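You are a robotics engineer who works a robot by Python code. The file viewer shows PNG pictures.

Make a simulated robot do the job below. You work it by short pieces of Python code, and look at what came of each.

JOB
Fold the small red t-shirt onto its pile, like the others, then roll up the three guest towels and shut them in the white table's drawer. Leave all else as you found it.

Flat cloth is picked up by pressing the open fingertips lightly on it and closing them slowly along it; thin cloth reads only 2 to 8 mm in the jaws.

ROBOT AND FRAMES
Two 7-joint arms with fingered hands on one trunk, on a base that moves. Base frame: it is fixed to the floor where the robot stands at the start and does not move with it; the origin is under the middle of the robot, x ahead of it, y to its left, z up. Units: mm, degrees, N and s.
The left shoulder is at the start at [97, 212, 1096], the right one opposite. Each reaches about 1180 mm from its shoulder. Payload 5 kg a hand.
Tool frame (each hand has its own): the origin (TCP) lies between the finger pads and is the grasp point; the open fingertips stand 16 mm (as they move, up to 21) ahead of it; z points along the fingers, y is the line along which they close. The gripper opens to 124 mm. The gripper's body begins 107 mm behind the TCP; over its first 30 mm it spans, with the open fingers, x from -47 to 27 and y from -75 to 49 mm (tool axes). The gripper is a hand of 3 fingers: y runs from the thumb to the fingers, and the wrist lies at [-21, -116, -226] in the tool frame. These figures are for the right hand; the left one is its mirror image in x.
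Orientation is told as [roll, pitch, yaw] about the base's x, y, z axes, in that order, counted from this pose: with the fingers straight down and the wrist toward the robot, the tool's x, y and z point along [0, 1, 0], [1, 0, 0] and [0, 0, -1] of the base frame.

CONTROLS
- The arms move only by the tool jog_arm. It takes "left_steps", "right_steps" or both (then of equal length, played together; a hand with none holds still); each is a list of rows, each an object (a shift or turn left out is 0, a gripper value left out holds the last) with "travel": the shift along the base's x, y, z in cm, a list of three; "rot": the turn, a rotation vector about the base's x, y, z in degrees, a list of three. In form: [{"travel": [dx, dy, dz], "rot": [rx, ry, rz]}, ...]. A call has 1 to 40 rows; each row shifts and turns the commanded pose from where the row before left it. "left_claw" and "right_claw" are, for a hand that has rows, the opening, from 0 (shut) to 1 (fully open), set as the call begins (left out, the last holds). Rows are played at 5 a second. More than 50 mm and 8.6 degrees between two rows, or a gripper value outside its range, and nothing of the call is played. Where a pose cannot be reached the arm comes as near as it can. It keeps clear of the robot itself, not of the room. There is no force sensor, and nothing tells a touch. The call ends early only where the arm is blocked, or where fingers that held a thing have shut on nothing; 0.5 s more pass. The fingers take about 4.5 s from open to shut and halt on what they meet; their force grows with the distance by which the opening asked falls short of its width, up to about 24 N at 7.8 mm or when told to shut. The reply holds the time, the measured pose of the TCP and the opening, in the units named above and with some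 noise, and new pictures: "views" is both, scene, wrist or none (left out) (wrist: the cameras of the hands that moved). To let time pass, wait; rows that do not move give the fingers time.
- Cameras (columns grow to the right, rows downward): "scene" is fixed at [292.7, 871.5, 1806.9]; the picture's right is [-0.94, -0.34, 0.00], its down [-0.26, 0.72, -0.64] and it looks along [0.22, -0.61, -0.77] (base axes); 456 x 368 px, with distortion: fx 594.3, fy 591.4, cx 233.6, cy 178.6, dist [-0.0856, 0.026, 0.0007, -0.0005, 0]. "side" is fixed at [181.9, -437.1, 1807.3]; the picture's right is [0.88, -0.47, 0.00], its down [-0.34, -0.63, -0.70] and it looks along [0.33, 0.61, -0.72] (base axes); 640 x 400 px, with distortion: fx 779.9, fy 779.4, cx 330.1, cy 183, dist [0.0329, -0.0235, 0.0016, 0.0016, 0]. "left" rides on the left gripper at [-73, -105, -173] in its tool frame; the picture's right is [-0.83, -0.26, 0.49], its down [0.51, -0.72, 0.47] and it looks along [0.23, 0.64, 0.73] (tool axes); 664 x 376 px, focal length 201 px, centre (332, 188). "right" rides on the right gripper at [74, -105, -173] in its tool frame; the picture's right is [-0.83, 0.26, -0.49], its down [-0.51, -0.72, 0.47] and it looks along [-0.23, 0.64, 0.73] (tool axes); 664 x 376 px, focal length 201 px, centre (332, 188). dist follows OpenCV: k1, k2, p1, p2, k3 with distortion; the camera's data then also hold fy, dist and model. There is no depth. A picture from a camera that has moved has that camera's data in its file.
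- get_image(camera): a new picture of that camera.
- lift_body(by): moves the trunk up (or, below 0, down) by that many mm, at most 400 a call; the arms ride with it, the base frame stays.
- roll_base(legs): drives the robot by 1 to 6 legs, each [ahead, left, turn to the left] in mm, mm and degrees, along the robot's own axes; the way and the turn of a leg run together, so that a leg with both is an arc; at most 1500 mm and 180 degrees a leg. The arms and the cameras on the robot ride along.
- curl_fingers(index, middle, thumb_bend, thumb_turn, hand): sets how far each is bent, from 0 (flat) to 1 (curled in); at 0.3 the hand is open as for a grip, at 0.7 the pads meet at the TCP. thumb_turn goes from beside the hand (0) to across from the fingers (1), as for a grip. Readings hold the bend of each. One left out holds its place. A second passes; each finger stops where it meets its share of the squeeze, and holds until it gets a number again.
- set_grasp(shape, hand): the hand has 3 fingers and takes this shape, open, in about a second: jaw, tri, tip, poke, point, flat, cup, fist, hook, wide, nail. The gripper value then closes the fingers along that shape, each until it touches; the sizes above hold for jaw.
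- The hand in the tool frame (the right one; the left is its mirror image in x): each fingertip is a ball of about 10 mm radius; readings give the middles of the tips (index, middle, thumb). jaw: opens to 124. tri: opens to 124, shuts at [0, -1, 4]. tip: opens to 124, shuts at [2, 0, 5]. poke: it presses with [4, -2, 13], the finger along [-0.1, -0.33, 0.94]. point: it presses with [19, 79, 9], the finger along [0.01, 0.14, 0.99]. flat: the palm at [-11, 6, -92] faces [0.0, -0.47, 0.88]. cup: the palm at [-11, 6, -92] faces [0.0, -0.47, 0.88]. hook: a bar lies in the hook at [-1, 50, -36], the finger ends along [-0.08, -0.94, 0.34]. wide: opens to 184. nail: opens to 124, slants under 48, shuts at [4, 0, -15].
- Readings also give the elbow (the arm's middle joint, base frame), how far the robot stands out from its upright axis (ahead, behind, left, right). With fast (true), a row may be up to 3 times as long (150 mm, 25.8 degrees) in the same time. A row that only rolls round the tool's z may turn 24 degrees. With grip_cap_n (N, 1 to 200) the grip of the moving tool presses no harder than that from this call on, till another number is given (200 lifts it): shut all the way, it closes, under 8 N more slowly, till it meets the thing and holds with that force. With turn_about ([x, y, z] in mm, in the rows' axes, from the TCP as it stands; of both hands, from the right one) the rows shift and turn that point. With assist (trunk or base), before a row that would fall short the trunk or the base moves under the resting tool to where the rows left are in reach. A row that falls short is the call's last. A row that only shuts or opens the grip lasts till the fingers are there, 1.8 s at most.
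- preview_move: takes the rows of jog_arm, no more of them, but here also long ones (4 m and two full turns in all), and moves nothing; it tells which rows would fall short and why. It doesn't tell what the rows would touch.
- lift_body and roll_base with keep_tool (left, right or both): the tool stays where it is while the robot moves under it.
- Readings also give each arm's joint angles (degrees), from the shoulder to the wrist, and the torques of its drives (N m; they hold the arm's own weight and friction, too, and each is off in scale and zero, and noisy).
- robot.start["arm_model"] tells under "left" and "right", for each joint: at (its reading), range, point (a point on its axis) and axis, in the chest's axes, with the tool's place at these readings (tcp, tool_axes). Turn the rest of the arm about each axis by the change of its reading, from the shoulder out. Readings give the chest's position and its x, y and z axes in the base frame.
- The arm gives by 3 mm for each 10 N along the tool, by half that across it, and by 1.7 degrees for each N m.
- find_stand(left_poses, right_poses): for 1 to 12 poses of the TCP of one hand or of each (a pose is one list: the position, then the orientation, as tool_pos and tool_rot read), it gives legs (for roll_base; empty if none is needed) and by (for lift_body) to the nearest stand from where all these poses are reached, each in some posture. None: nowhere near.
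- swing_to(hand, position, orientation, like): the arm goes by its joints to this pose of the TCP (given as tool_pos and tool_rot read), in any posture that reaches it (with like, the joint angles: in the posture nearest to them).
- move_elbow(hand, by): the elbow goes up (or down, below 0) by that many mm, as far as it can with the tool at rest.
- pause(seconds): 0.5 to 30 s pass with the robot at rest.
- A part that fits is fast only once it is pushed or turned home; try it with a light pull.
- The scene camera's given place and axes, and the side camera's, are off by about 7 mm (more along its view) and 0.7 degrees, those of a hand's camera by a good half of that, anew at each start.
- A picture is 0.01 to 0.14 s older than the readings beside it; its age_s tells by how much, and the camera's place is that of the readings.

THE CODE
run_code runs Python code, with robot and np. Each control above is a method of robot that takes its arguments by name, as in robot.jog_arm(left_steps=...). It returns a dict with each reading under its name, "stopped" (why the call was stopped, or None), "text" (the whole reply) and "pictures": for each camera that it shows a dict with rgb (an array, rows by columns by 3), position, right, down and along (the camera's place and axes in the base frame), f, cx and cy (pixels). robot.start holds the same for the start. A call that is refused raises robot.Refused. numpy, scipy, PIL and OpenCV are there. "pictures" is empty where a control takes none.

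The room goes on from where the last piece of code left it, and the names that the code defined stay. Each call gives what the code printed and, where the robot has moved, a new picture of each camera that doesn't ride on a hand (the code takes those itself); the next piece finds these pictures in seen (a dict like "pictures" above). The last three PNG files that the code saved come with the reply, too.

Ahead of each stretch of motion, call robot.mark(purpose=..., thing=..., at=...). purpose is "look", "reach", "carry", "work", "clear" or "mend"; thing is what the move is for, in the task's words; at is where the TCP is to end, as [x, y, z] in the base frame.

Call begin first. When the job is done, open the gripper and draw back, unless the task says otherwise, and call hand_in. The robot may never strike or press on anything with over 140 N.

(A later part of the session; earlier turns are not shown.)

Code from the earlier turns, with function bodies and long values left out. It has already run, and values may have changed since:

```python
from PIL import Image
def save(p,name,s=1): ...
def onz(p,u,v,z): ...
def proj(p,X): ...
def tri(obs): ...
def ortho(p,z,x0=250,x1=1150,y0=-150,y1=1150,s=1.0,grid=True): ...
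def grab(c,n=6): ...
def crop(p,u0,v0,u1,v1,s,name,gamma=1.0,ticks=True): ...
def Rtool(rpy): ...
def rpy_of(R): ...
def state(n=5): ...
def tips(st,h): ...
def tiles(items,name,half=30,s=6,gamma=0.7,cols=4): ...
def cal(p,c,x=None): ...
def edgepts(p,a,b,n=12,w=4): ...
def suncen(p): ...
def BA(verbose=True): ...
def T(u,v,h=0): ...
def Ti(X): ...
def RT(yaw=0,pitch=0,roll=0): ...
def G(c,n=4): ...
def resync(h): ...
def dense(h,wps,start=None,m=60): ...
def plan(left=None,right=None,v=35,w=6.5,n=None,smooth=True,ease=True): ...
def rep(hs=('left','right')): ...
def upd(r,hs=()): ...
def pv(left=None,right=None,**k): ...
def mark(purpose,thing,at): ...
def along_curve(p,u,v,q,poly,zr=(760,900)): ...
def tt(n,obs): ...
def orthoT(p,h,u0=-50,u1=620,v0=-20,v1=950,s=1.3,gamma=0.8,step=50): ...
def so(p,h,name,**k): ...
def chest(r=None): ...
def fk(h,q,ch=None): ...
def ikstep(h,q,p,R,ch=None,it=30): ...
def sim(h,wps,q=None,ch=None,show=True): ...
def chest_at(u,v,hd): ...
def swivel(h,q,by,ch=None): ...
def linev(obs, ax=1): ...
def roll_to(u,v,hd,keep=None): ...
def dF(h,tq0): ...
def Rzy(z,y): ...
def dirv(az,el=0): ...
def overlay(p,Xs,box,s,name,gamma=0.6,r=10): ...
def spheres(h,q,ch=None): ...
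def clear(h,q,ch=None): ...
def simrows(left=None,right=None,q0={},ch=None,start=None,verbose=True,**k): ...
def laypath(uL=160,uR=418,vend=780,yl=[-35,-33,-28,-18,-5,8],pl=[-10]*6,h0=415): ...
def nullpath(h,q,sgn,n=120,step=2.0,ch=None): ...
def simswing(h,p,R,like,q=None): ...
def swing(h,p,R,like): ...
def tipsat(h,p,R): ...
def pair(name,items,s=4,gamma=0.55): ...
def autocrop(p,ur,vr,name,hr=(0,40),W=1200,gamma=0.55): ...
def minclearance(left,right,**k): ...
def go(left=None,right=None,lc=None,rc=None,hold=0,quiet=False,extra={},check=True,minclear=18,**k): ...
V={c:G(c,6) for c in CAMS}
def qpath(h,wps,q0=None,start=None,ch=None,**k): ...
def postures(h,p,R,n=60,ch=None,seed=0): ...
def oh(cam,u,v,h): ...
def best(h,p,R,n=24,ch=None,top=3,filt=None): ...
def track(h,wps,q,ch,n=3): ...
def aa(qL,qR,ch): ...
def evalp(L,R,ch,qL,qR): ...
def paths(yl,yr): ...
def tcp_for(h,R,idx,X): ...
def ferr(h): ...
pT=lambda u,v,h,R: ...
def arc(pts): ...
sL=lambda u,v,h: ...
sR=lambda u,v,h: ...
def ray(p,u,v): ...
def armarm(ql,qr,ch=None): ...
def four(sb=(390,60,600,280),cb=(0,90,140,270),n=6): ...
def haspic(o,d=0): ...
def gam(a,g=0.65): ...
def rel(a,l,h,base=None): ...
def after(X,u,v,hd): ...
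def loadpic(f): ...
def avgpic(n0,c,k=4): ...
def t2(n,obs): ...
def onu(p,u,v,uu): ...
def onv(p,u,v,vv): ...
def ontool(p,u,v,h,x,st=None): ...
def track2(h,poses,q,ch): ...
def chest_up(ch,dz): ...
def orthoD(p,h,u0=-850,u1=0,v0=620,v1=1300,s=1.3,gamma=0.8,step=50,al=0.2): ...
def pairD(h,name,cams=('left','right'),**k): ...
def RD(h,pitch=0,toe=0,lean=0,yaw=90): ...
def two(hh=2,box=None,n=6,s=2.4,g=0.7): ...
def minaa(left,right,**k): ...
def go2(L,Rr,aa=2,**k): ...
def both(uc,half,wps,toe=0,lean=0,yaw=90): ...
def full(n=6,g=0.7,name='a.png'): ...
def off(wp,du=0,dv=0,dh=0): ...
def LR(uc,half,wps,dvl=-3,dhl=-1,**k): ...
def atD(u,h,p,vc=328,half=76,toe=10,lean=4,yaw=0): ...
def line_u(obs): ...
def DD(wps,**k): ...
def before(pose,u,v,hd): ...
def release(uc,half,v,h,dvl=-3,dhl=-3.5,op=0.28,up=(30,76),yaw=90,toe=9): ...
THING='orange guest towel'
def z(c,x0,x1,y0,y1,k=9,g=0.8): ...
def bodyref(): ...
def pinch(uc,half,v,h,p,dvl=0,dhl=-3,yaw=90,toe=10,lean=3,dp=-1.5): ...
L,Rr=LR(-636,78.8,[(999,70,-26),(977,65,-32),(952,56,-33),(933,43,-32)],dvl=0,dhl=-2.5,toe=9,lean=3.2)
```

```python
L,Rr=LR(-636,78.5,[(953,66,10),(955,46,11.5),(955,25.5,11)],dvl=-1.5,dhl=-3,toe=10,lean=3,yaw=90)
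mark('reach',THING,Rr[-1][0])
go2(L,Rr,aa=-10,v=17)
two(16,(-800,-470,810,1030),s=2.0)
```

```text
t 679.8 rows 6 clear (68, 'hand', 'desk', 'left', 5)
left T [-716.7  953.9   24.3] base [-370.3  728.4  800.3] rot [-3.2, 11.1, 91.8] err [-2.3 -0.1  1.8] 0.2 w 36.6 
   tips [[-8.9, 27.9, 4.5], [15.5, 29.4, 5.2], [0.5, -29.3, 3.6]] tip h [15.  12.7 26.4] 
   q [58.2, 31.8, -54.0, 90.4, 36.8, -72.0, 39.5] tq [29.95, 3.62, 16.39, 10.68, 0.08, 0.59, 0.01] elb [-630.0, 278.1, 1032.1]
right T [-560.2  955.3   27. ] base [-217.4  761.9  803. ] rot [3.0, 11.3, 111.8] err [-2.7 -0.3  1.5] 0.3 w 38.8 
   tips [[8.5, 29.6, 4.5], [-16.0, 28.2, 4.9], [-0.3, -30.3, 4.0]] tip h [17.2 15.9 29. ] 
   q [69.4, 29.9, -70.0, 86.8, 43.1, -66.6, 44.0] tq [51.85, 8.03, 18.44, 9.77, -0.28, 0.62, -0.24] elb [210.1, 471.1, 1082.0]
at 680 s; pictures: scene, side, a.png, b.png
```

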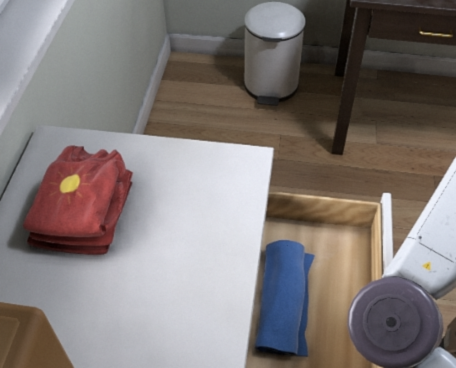

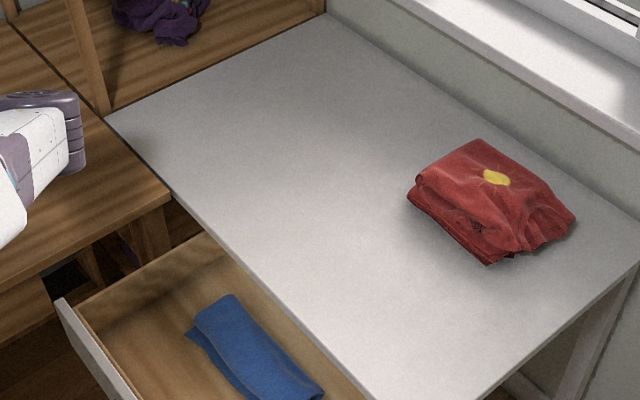

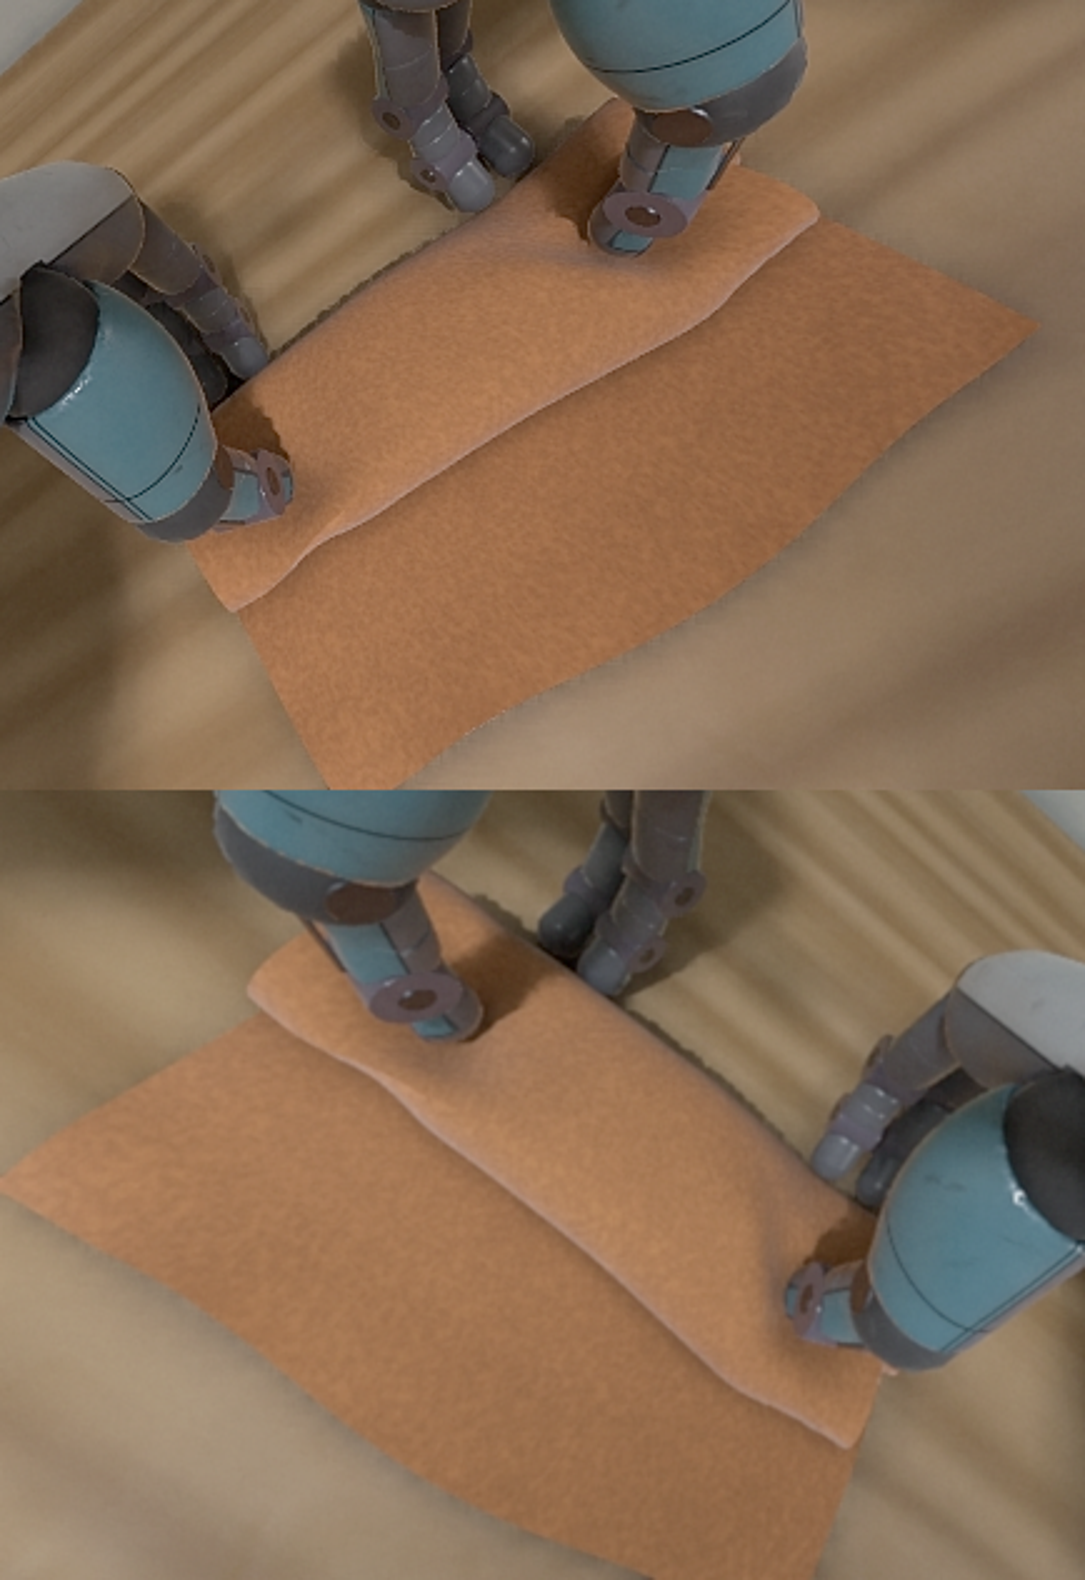

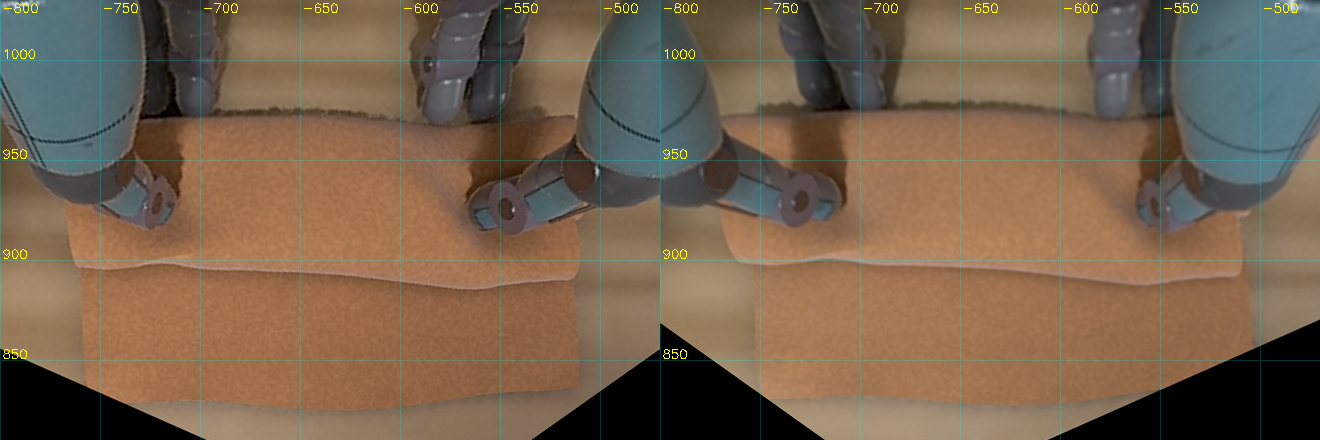

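```python
rep()
two(14,(-820,-450,780,1040))
```

```text
left T [-716.7  953.9   24.3] base [-370.3  728.4  800.3] rot [-3.2, 11.1, 91.8] err [-2.3 -0.1  1.8] 0.2 w 36.6 
   tips [[-8.9, 27.9, 4.5], [15.5, 29.4, 5.2], [0.5, -29.3, 3.6]] tip h [15.  12.7 26.4] 
   q [58.2, 31.8, -54.0, 90.4, 36.8, -72.0, 39.5] tq [29.95, 3.62, 16.39, 10.68, 0.08, 0.59, 0.01] elb [-630.0, 278.1, 1032.1]
right T [-560.2  955.3   27. ] base [-217.4  761.9  803. ] rot [3.0, 11.3, 111.8] err [-2.7 -0.3  1.5] 0.3 w 38.8 
   tips [[8.5, 29.6, 4.5], [-16.0, 28.2, 4.9], [-0.3, -30.3, 4.0]] tip h [17.2 15.9 29. ] 
   q [69.4, 29.9, -70.0, 86.8, 43.1, -66.6, 44.0] tq [51.85, 8.03, 18.44, 9.77, -0.28, 0.62, -0.24] elb [210.1, 471.1, 1082.0]
at 680 s; pictures: a.png, b.png
```

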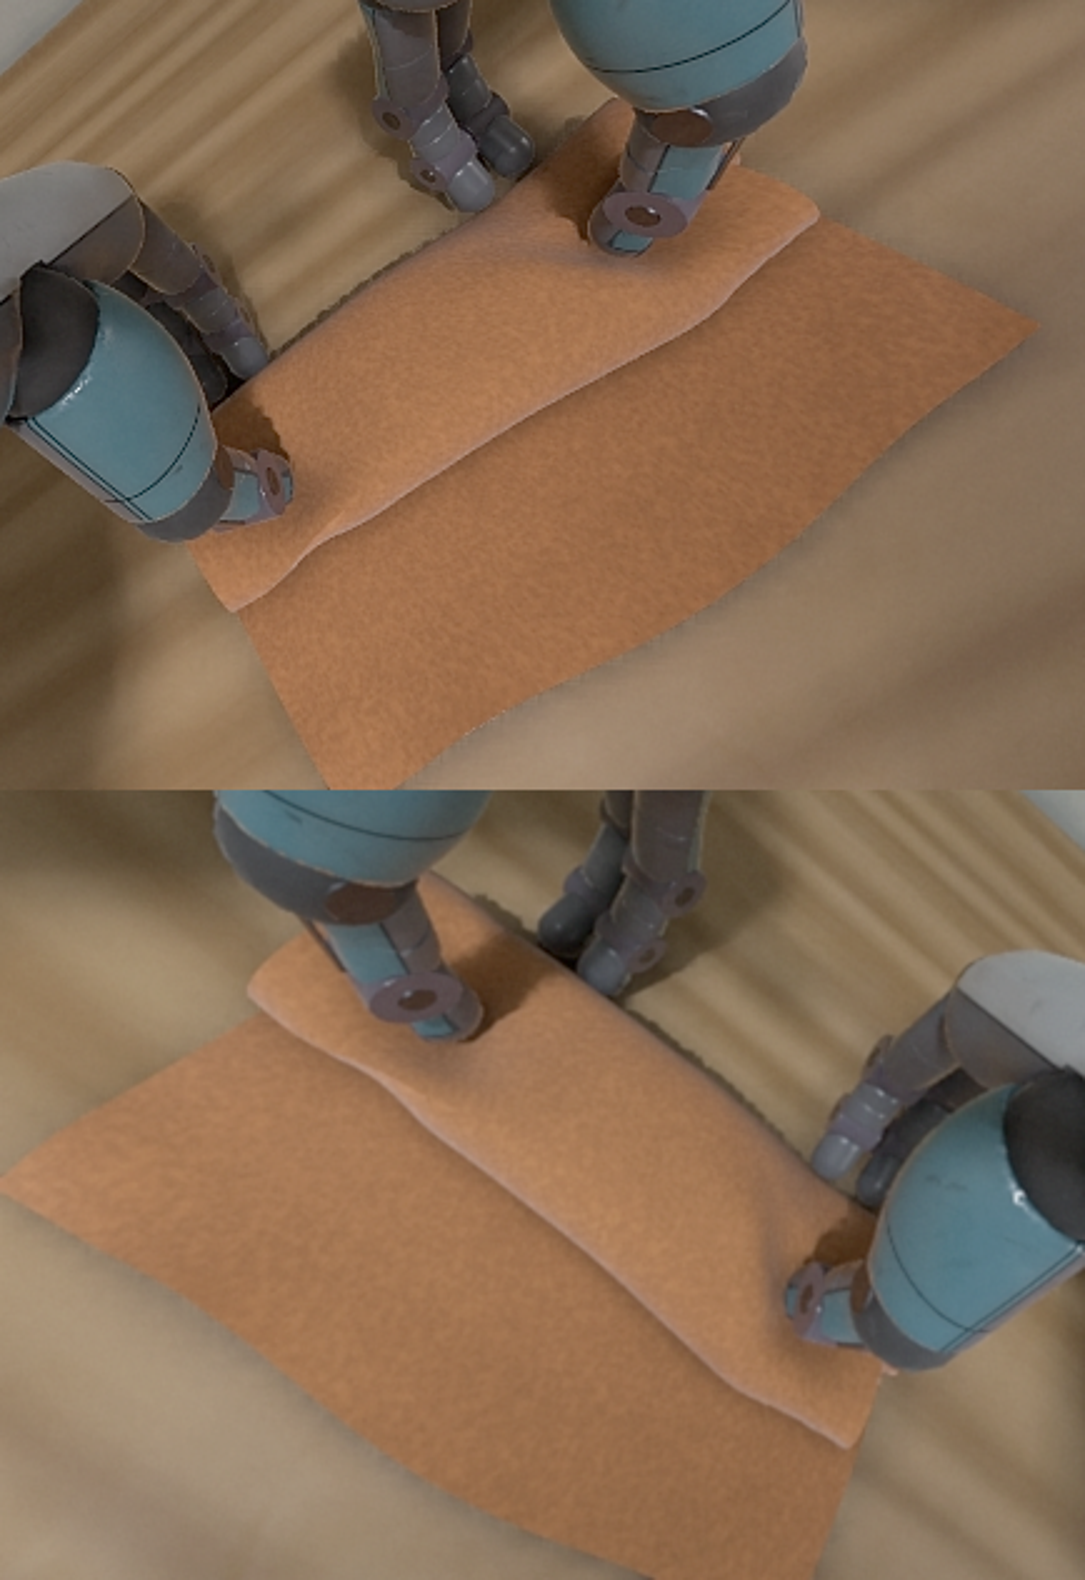

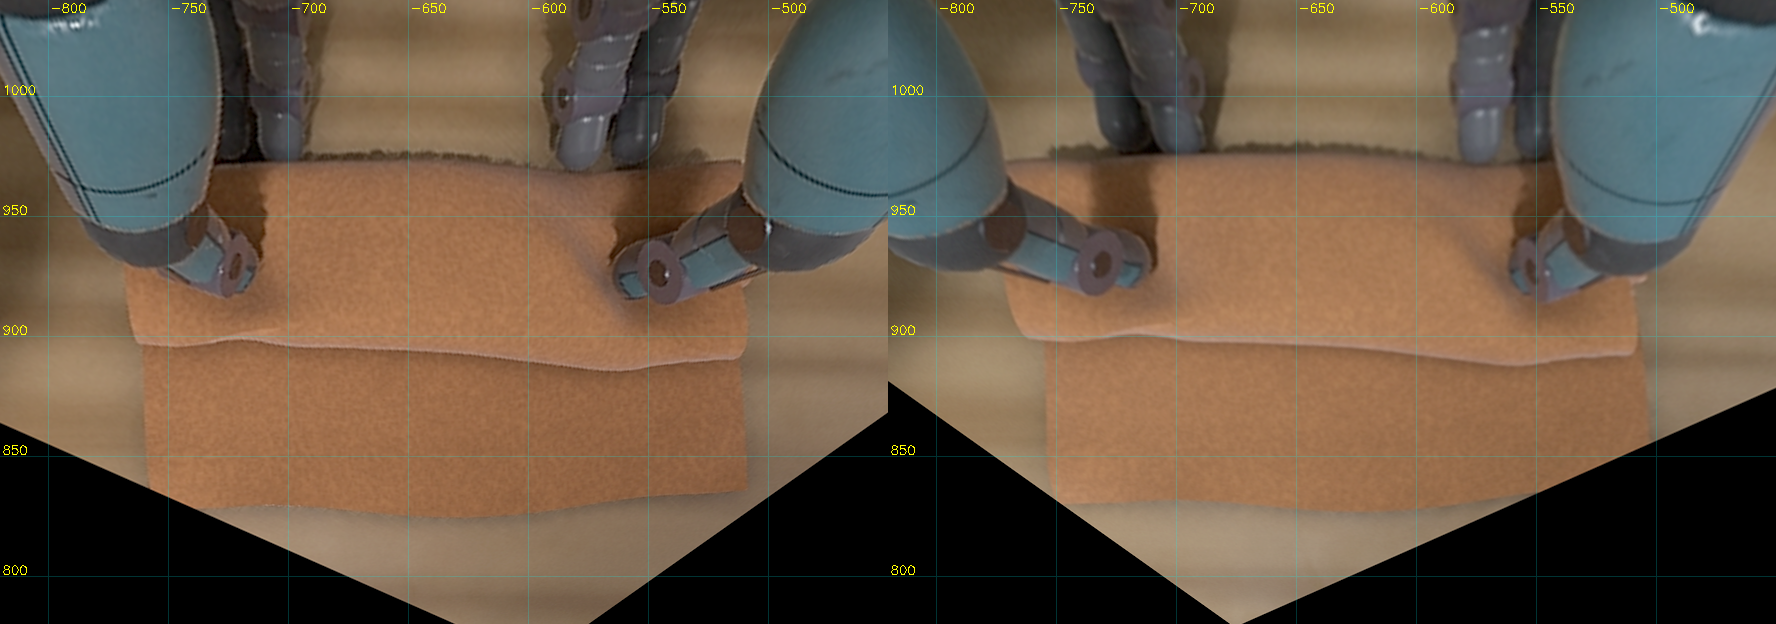

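```python
print(THING)
pinch(-636,78.5,955,25.2,11,dvl=-1.5,dhl=-3,dp=-4)
two(14,(-820,-450,780,1040))
```

```text
orange guest towel
t 682.0 rows 8 clear (68, 'hand', 'desk', 'left', 0)
left T [-715.8  946.2   26.1] base [-367.8  721.1  802.1] rot [-3.4, 7.0, 91.8] err [-1.4  0.4  4.2] 0.4 w 5.0 
   tips [[-7.1, 2.5, 4.3], [14.6, 4.4, 3.8], [-0.8, -22.3, 3.2]] tip h [22.  20.9 25.7] 
   q [56.0, 33.4, -53.7, 94.1, 33.1, -69.4, 41.8] tq [26.54, 6.14, 14.94, 9.08, 0.06, 0.2, 0.0] elb [-638.9, 260.9, 1025.0]
right T [-561.6  947.3   29. ] base [-217.1  753.8  805. ] rot [3.4, 7.2, 112.0] err [-4.1 -0.6  4.1] 0.5 w 5.0 
   tips [[8.6, 3.4, 5.2], [-15.7, 2.4, 5.0], [0.2, -28.4, 4.1]] tip h [23.9 22.8 28.5] 
   q [67.5, 31.7, -69.6, 90.8, 38.7, -64.2, 46.9] tq [44.48, 10.58, 15.6, 8.12, -0.65, -0.12, -0.44] elb [225.9, 459.1, 1075.1]
at 683 s; pictures: scene, side, a.png, b.png
```

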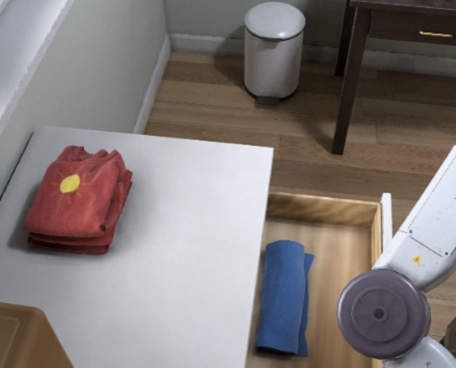

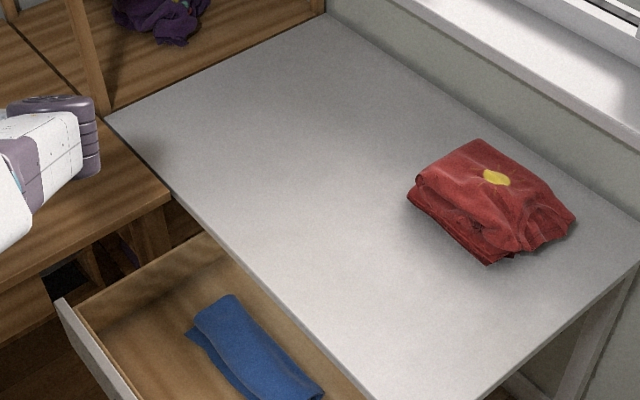

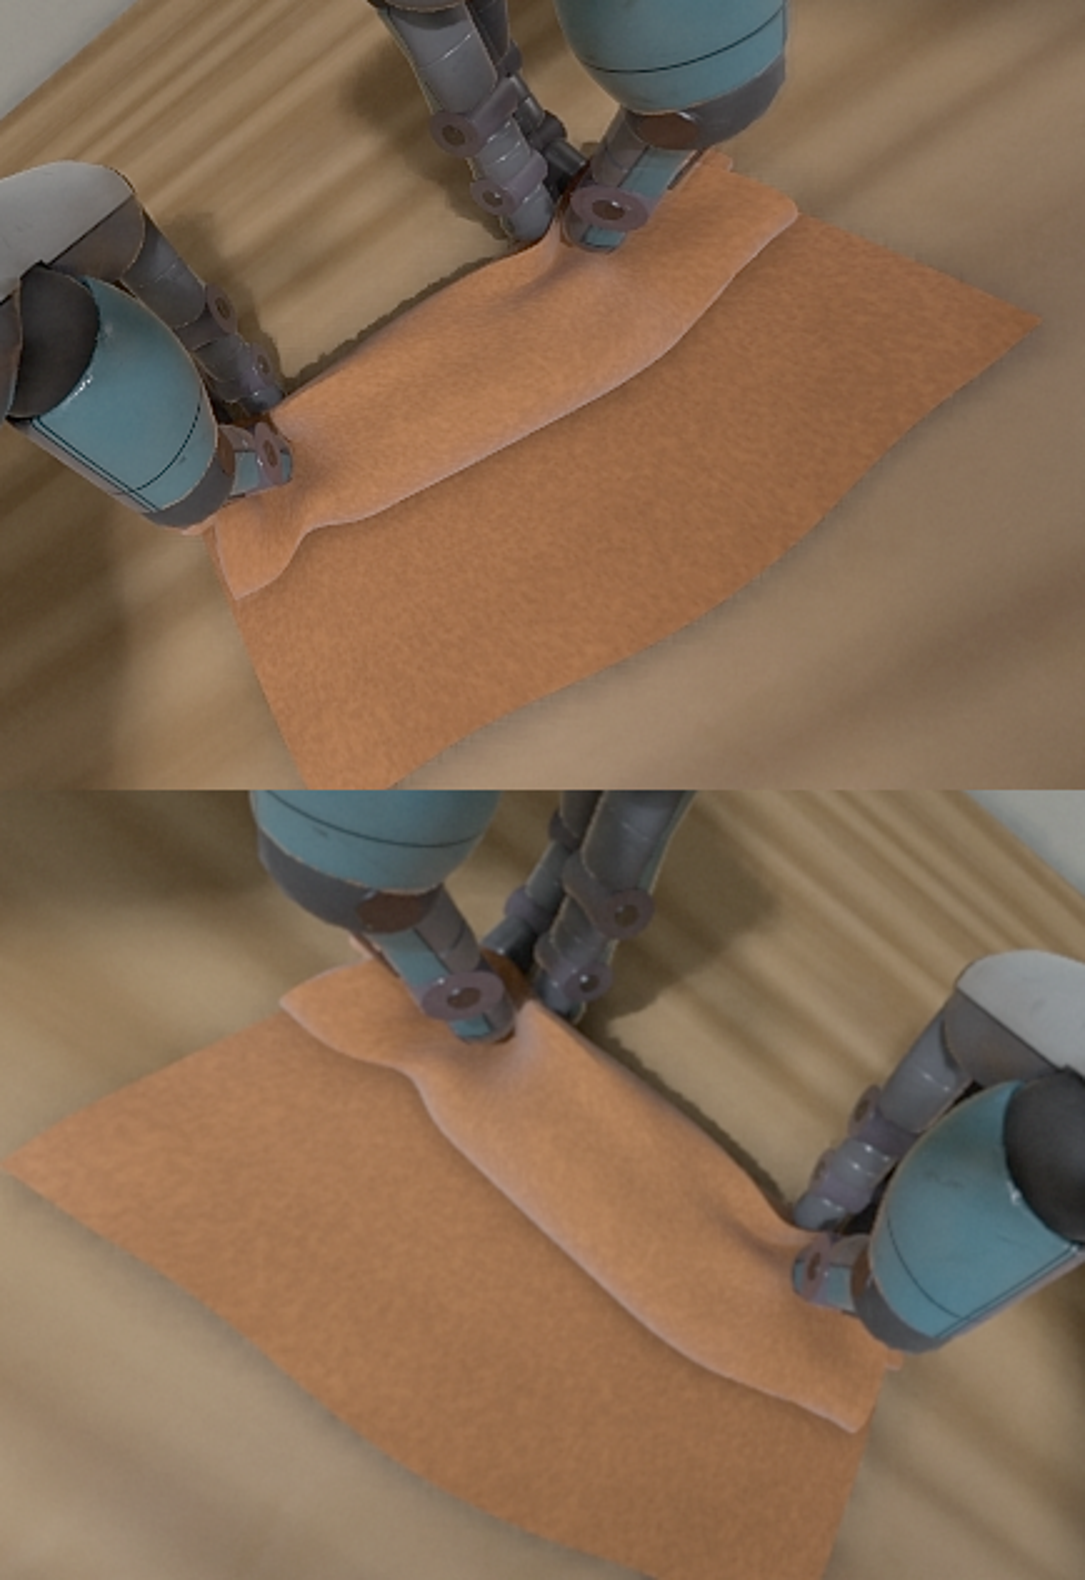

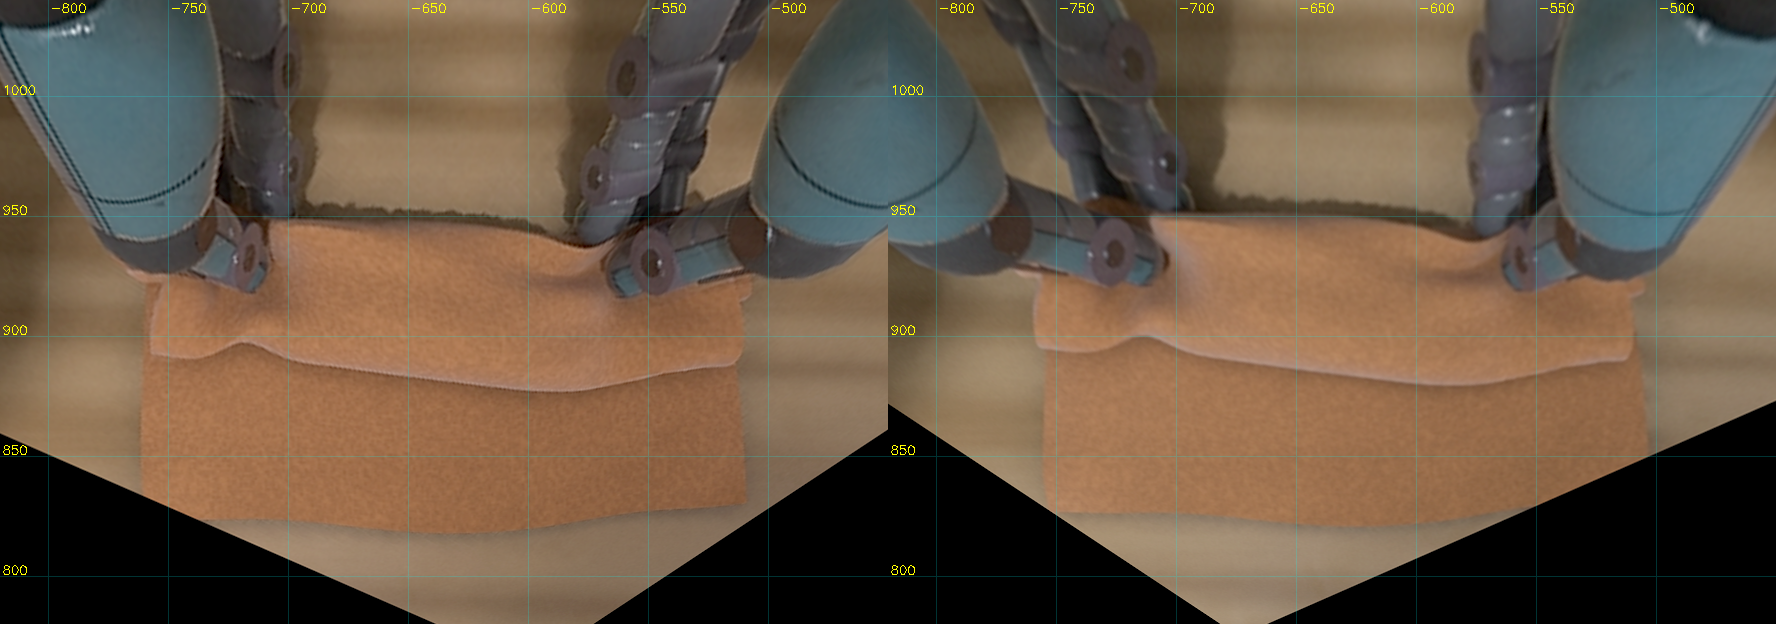

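```python
Ld,Rd=DD([(-215,140,5)],half=78.5,lean=3)
bl=before(Ld[0],-790,215,10);br=before(Rd[0],-790,215,10)
print(Ti(bl[0]).round(0),Ti(br[0]).round(0))
L,Rr=LR(-636,78.5,[(940,55,6),(925,100,5)],dvl=-1,dhl=-2,toe=10,lean=3)
simrows(L+[bl],Rr+[br],v=22)
print(minaa(L+[bl],Rr+[br],v=22))
```

```text
[-701.  814.  140.] [-548.  779.  140.]
left 12 rows err 0.2 clear (79, 'hand', 'desk', 0) q [ 55.  43. -52. 121.  39. -79.  42.] elb [-1143.   519.   280.] wr [-769.  738.  373.]
right 12 rows err 0.2 clear (82, 'hand', 'desk', 0) q [ 64.  43. -67. 125.  30. -88.  73.] elb [-115.  511.  313.] wr [-519.  682.  373.]
  arm-arm (5, 'cam', 'cam', 0)
(5, 'cam', 'cam')
at 683 s; pictures: none, as the robot has not moved
```

```python
mark('carry',THING,Rr[-1][0])
go2(L,Rr,aa=-10,v=16)
two(14,(-820,-450,780,1040))
```

```text
t 684.8 rows 7 clear (76, 'hand', 'desk', 'left', 0)
left T [-716.7  924.7   98.5] base [-364.3  699.9  874.5] rot [-2.9, 4.9, 92.1] err [-2.3  0.3  0.5] 0.3 w 0.0 
   tips [[-10.0, 3.2, 5.2], [16.2, 1.4, 3.8], [-3.0, -20.7, 3.9]] tip h [93.6 93.8 96.5] 
   q [57.5, 36.6, -52.0, 104.2, 33.6, -76.1, 45.2] tq [30.64, 6.12, 21.15, 11.01, -0.34, 0.73, 0.05] elb [-662.1, 256.0, 1042.9]
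right T [-560.6  925.7   99.6] base [-211.7  732.9  875.6] rot [3.3, 5.0, 111.8] err [-3.2  0.1 -0.4] 0.3 w 0.0 
   tips [[8.0, 0.5, 4.3], [-14.7, 0.4, 3.9], [0.6, -20.2, 2.6]] tip h [95.7 94.8 98.8] 
   q [69.7, 35.4, -68.0, 101.0, 38.9, -70.0, 50.5] tq [53.37, 9.41, 22.64, 9.71, -0.63, 0.47, -0.3] elb [253.0, 461.0, 1096.1]
at 685 s; pictures: scene, side, a.png, b.png
```

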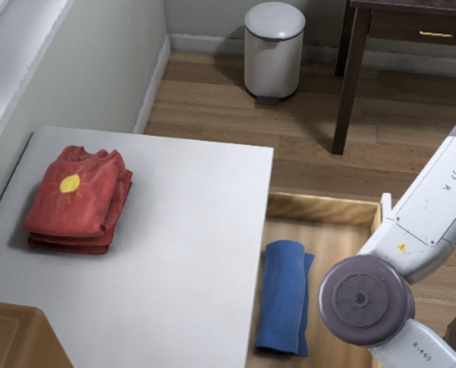

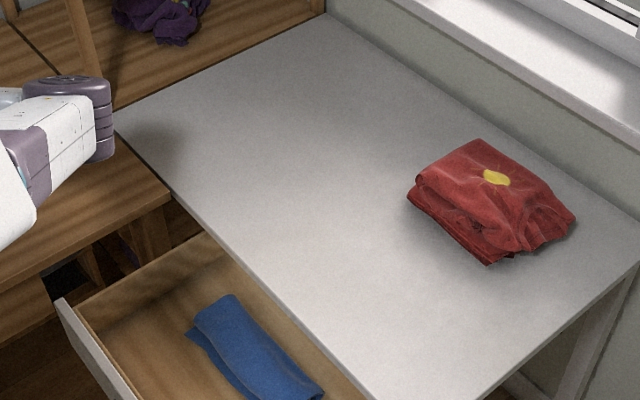

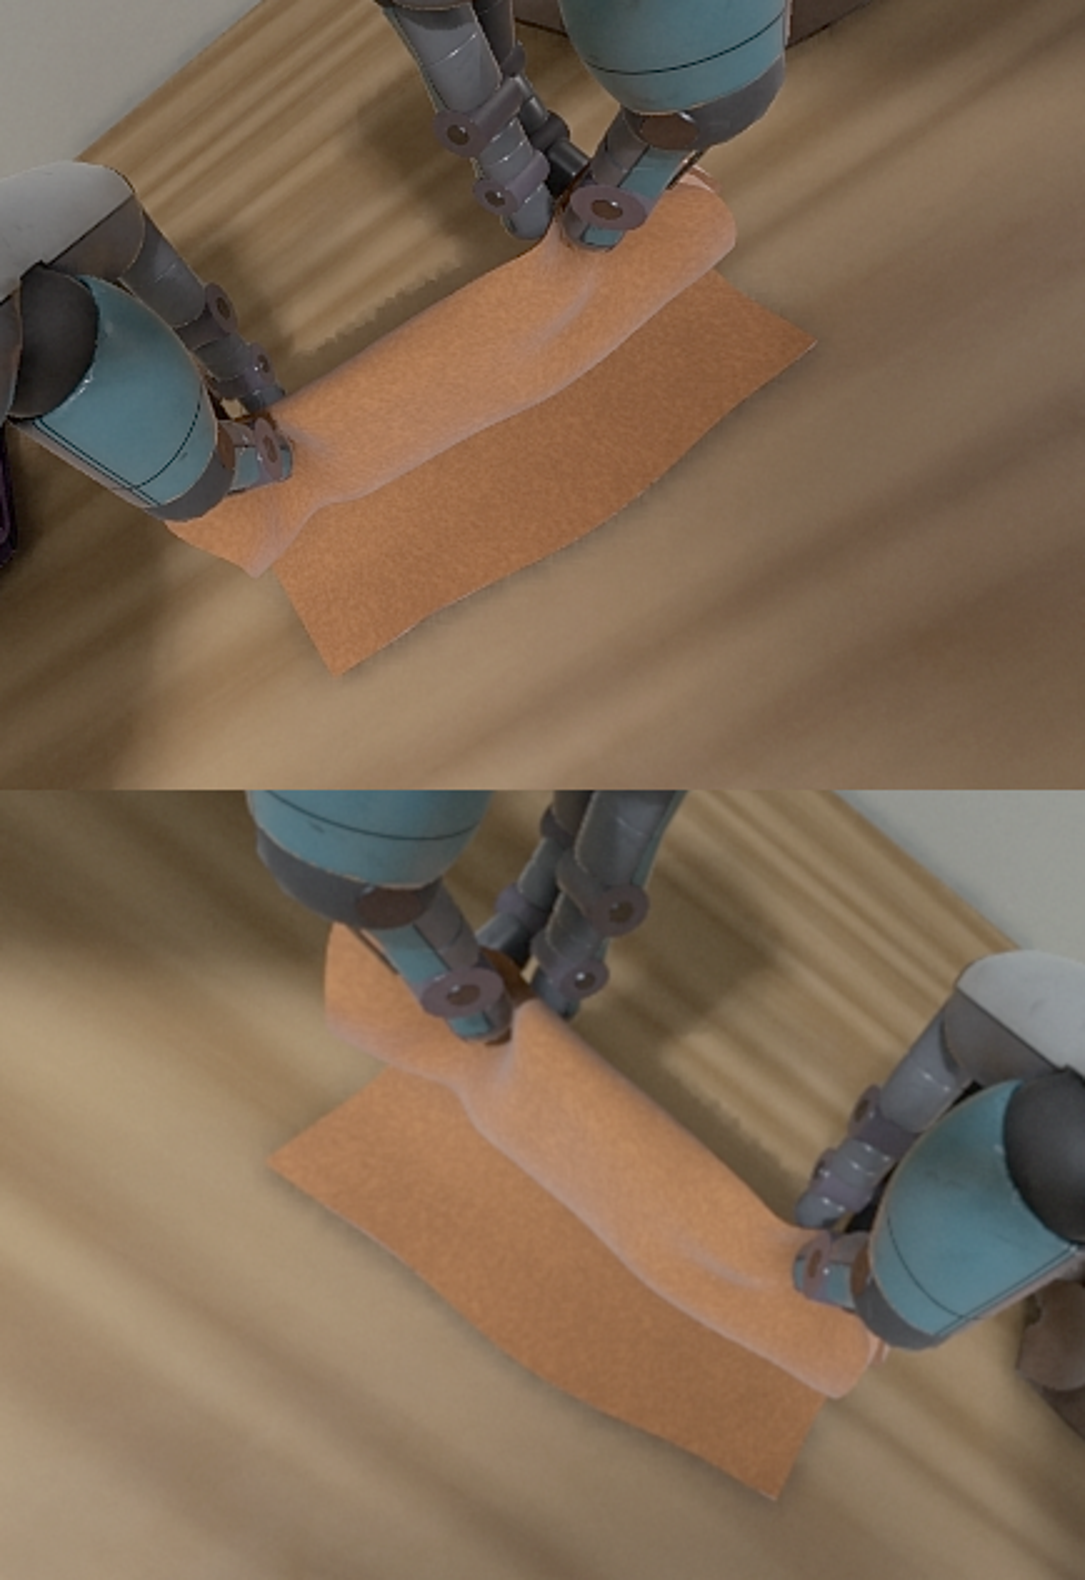

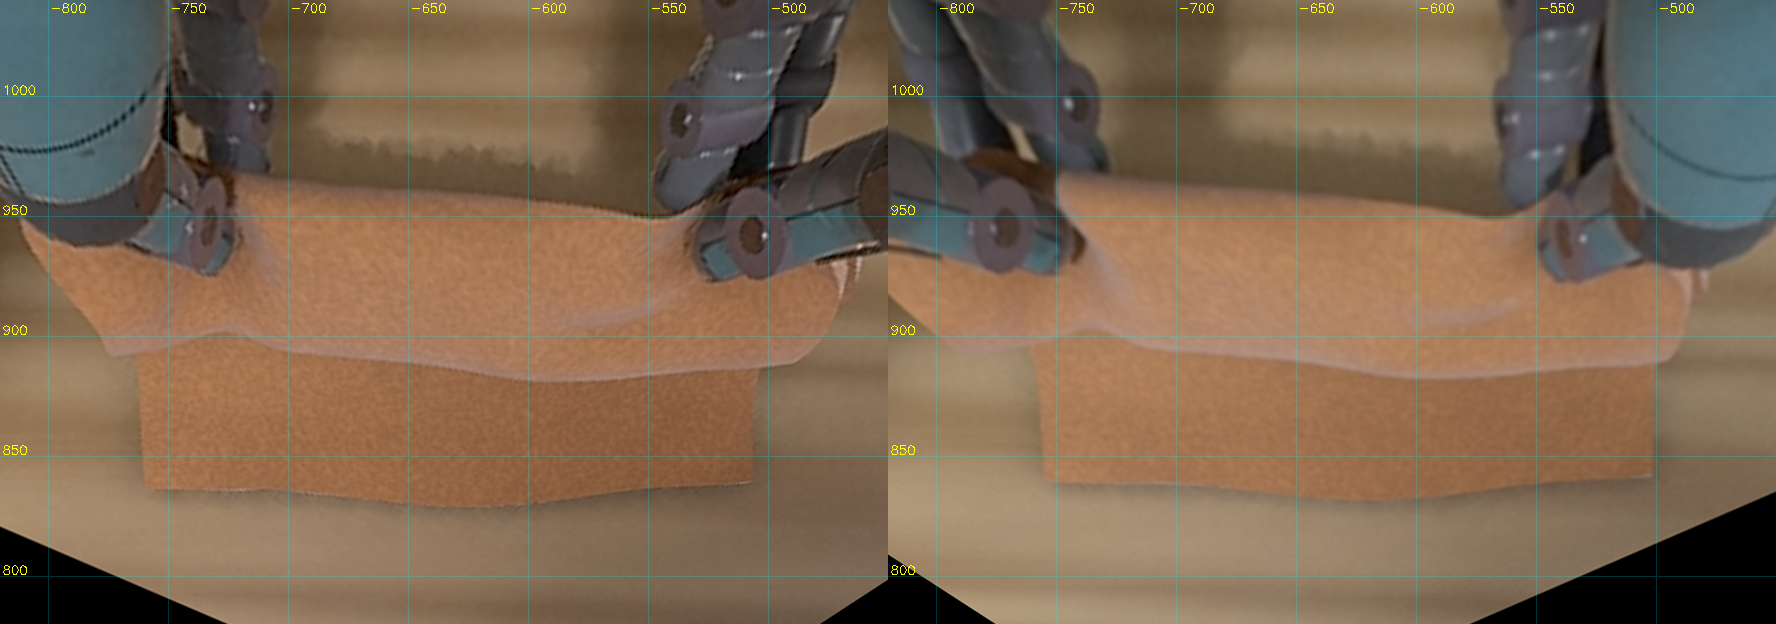

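```python
Ld,Rd=DD([(-215,150,5)],half=78.5,lean=3)
bl=before(Ld[0],-790,215,10);br=before(Rd[0],-790,215,10)
L,Rr=LR(-636,78.5,[(900,138,5)],dvl=-1,dhl=-2,toe=10,lean=3)
mark('carry',THING,Rd[0][0])
go2(L+[bl],Rr+[br],aa=-10,v=22)
roll_to(-790,215,10)
full()
```

```text
t 687.3 rows 10 clear (156, 'hand', 'desk', 'left', 0)
left T [-703.7  813.9  150.6] base [-328.8  594.1  926.6] rot [-2.8, 4.9, 79.4] err [-2.5 -0.5  0.6] 0.4 w 0.0 
   tips [[-10.3, 3.0, 6.1], [16.0, -0.2, 3.7], [-4.2, -19.4, 3.6]] tip h [144.8 146.2 148.9] 
   q [55.6, 43.2, -52.0, 121.5, 39.4, -79.6, 41.9] tq [26.6, 8.12, 20.11, 8.99, -0.46, 0.81, 0.0] elb [-700.9, 219.1, 1060.0]
right T [-550.9  780.2  150. ] base [-172.4  592.5  926. ] rot [3.2, 4.8, 98.9] err [-3.   0.3  0. ] 0.4 w 0.0 
   tips [[8.0, 0.5, 4.3], [-14.4, 0.8, 4.0], [-0.2, -19.4, 2.9]] tip h [146.1 145.2 148.7] 
   q [65.0, 42.4, -67.2, 126.0, 31.1, -88.9, 73.6] tq [43.08, 11.65, 19.01, 9.96, -0.92, 0.05, -0.39] elb [306.9, 425.1, 1093.2]
t 691.4 base [-287.1, -8.0, 22.3] [-786.  216.    0.] 10.5 chest [-269.6, -3.2, 1338.3] [[0.8861, 0.3628, -0.2884], [-0.3789, 0.9254, 0.0001], [0.2669, 0.1092, 0.9575]] [670.0, 260.0, 610.0, 600.0]
left T [-216.1  410.9  149.9] base [231.1 299.7 925.9] rot [-2.9, 5.0, 2.4] err [0. 0. 0.] 0.0 w 0.0 
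   tips [[-11.4, 4.5, 5.4], [15.8, -2.5, 3.0], [-8.1, -20.7, 4.0]] tip h [144.7 146.3 148.1] 
   q [55.6, 43.1, -52.0, 121.4, 39.4, -79.6, 41.9] tq [25.52, 8.68, 20.77, 9.07, -0.59, 0.68, -0.09] elb [-219.3, 577.0, 1058.9]
right T [-214.9  255.   149.9] base [264.2 147.4 925.9] rot [3.2, 4.9, 22.0] err [0. 0. 0.] 0.0 w 0.0 
   tips [[9.1, 0.3, 4.1], [-15.5, 2.0, 5.3], [-2.0, -19.1, 1.9]] tip h [146.3 143.6 149.5] 
   q [65.0, 42.4, -67.2, 126.0, 31.2, -88.9, 73.5] tq [42.47, 11.54, 18.6, 9.69, -0.91, -0.09, -0.39] elb [209.0, -357.9, 1093.0]
at 693 s; pictures: scene, side, a.png
```

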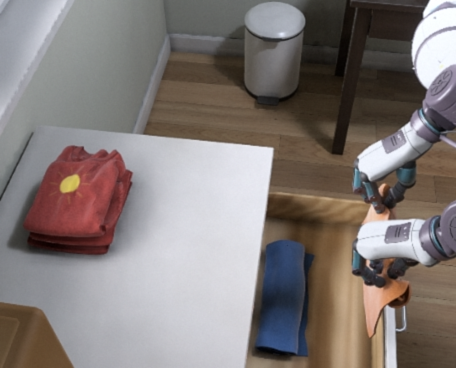

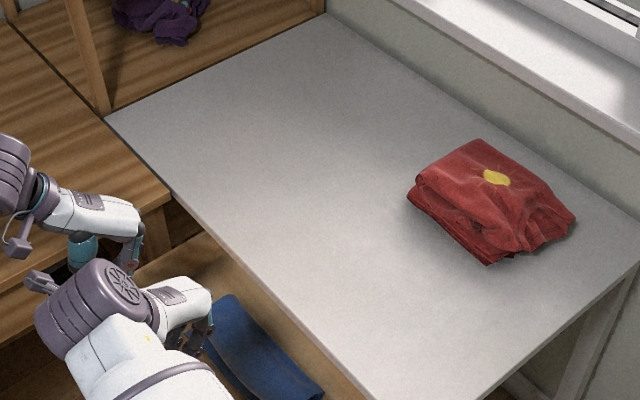

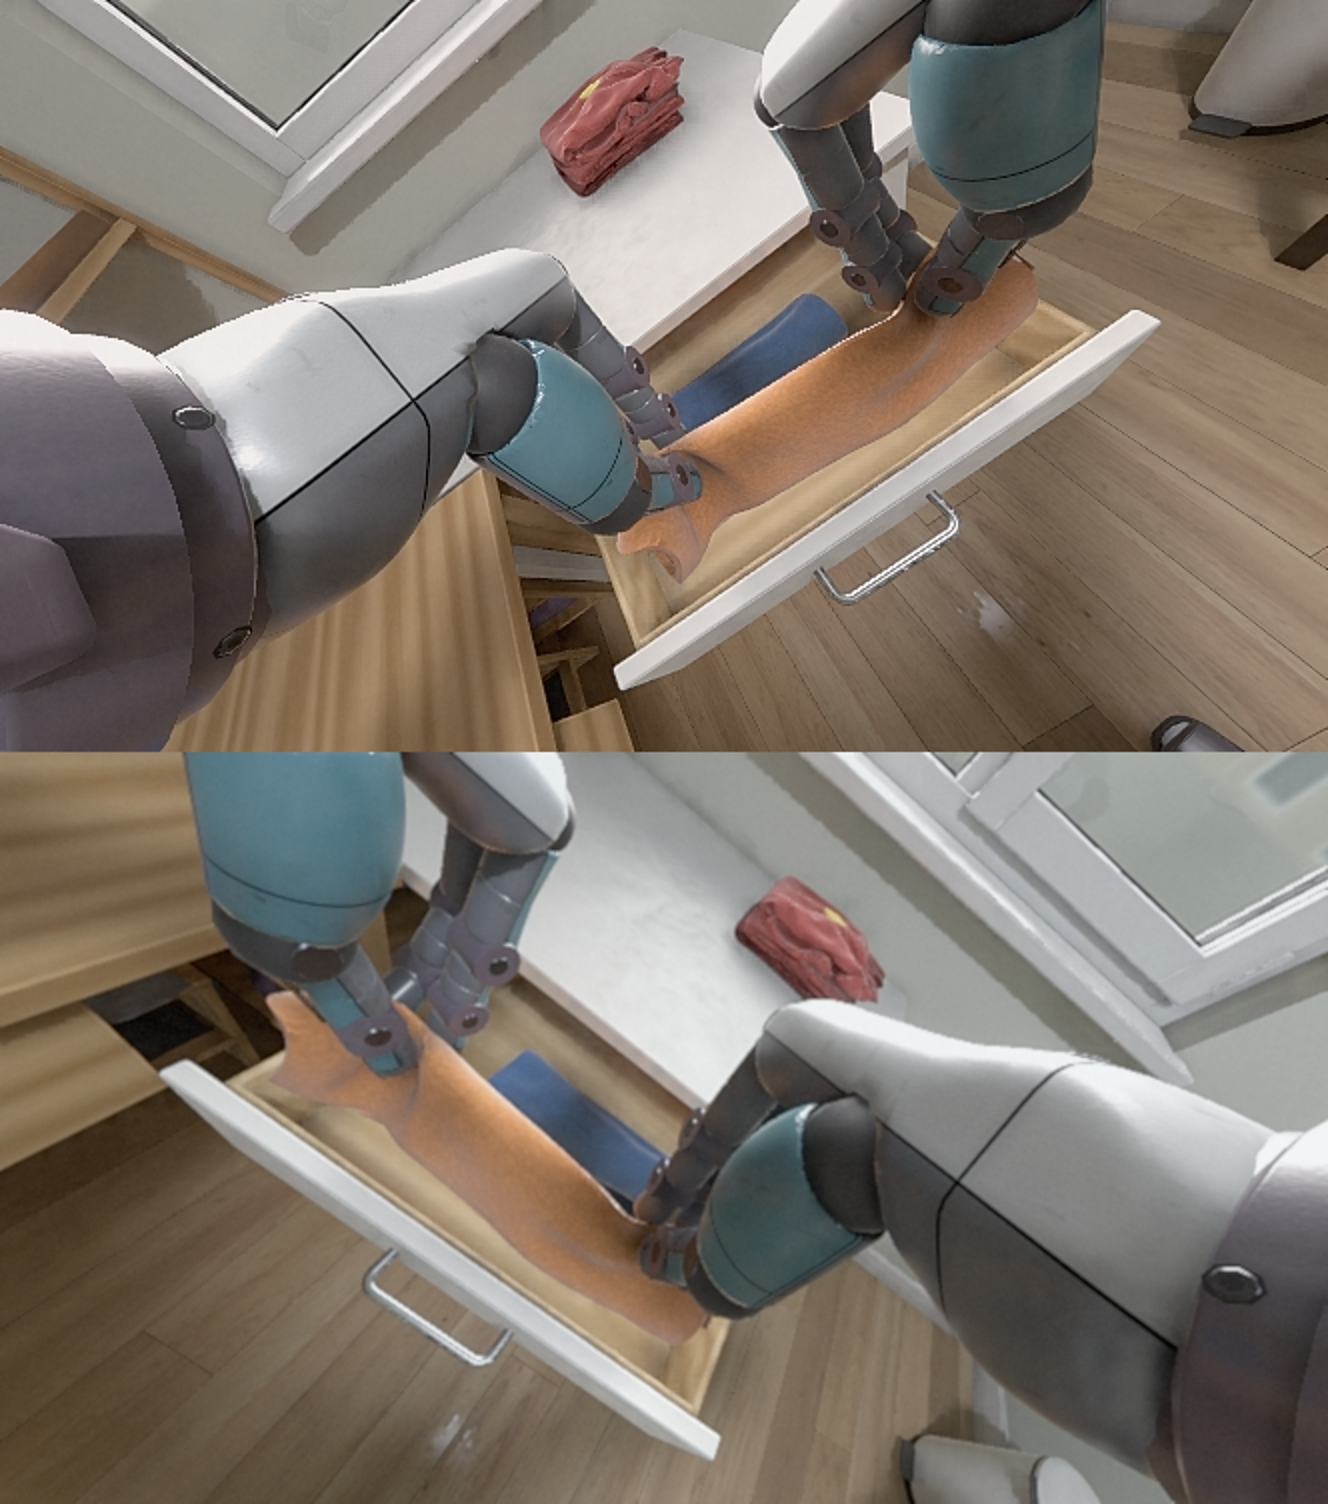

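```python
V['scene']=G('scene',10);V['side']=G('side',10)
Image.fromarray(z('scene',235,435,170,368,k=7)).save('a.png')
Image.fromarray(z('side',30,350,200,400,k=5)).save('b.png')
for pt in [(-215,455,150),(-215,455,100),(-215,455,50),(-215,455,20),(-250,455,100),(-250,455,50)]:
    print(pt,((proj(V['scene'],T(*pt)[None])[0]-[235,170])*7).round())
```

```text
(-215, 455, 150) [1013.  889.]
(-215, 455, 100) [975. 987.]
(-215, 455, 50) [ 939. 1077.]
(-215, 455, 20) [ 918. 1127.]
(-250, 455, 100) [1116. 1003.]
(-250, 455, 50) [1075. 1093.]
at 693 s; pictures: a.png, b.png
```

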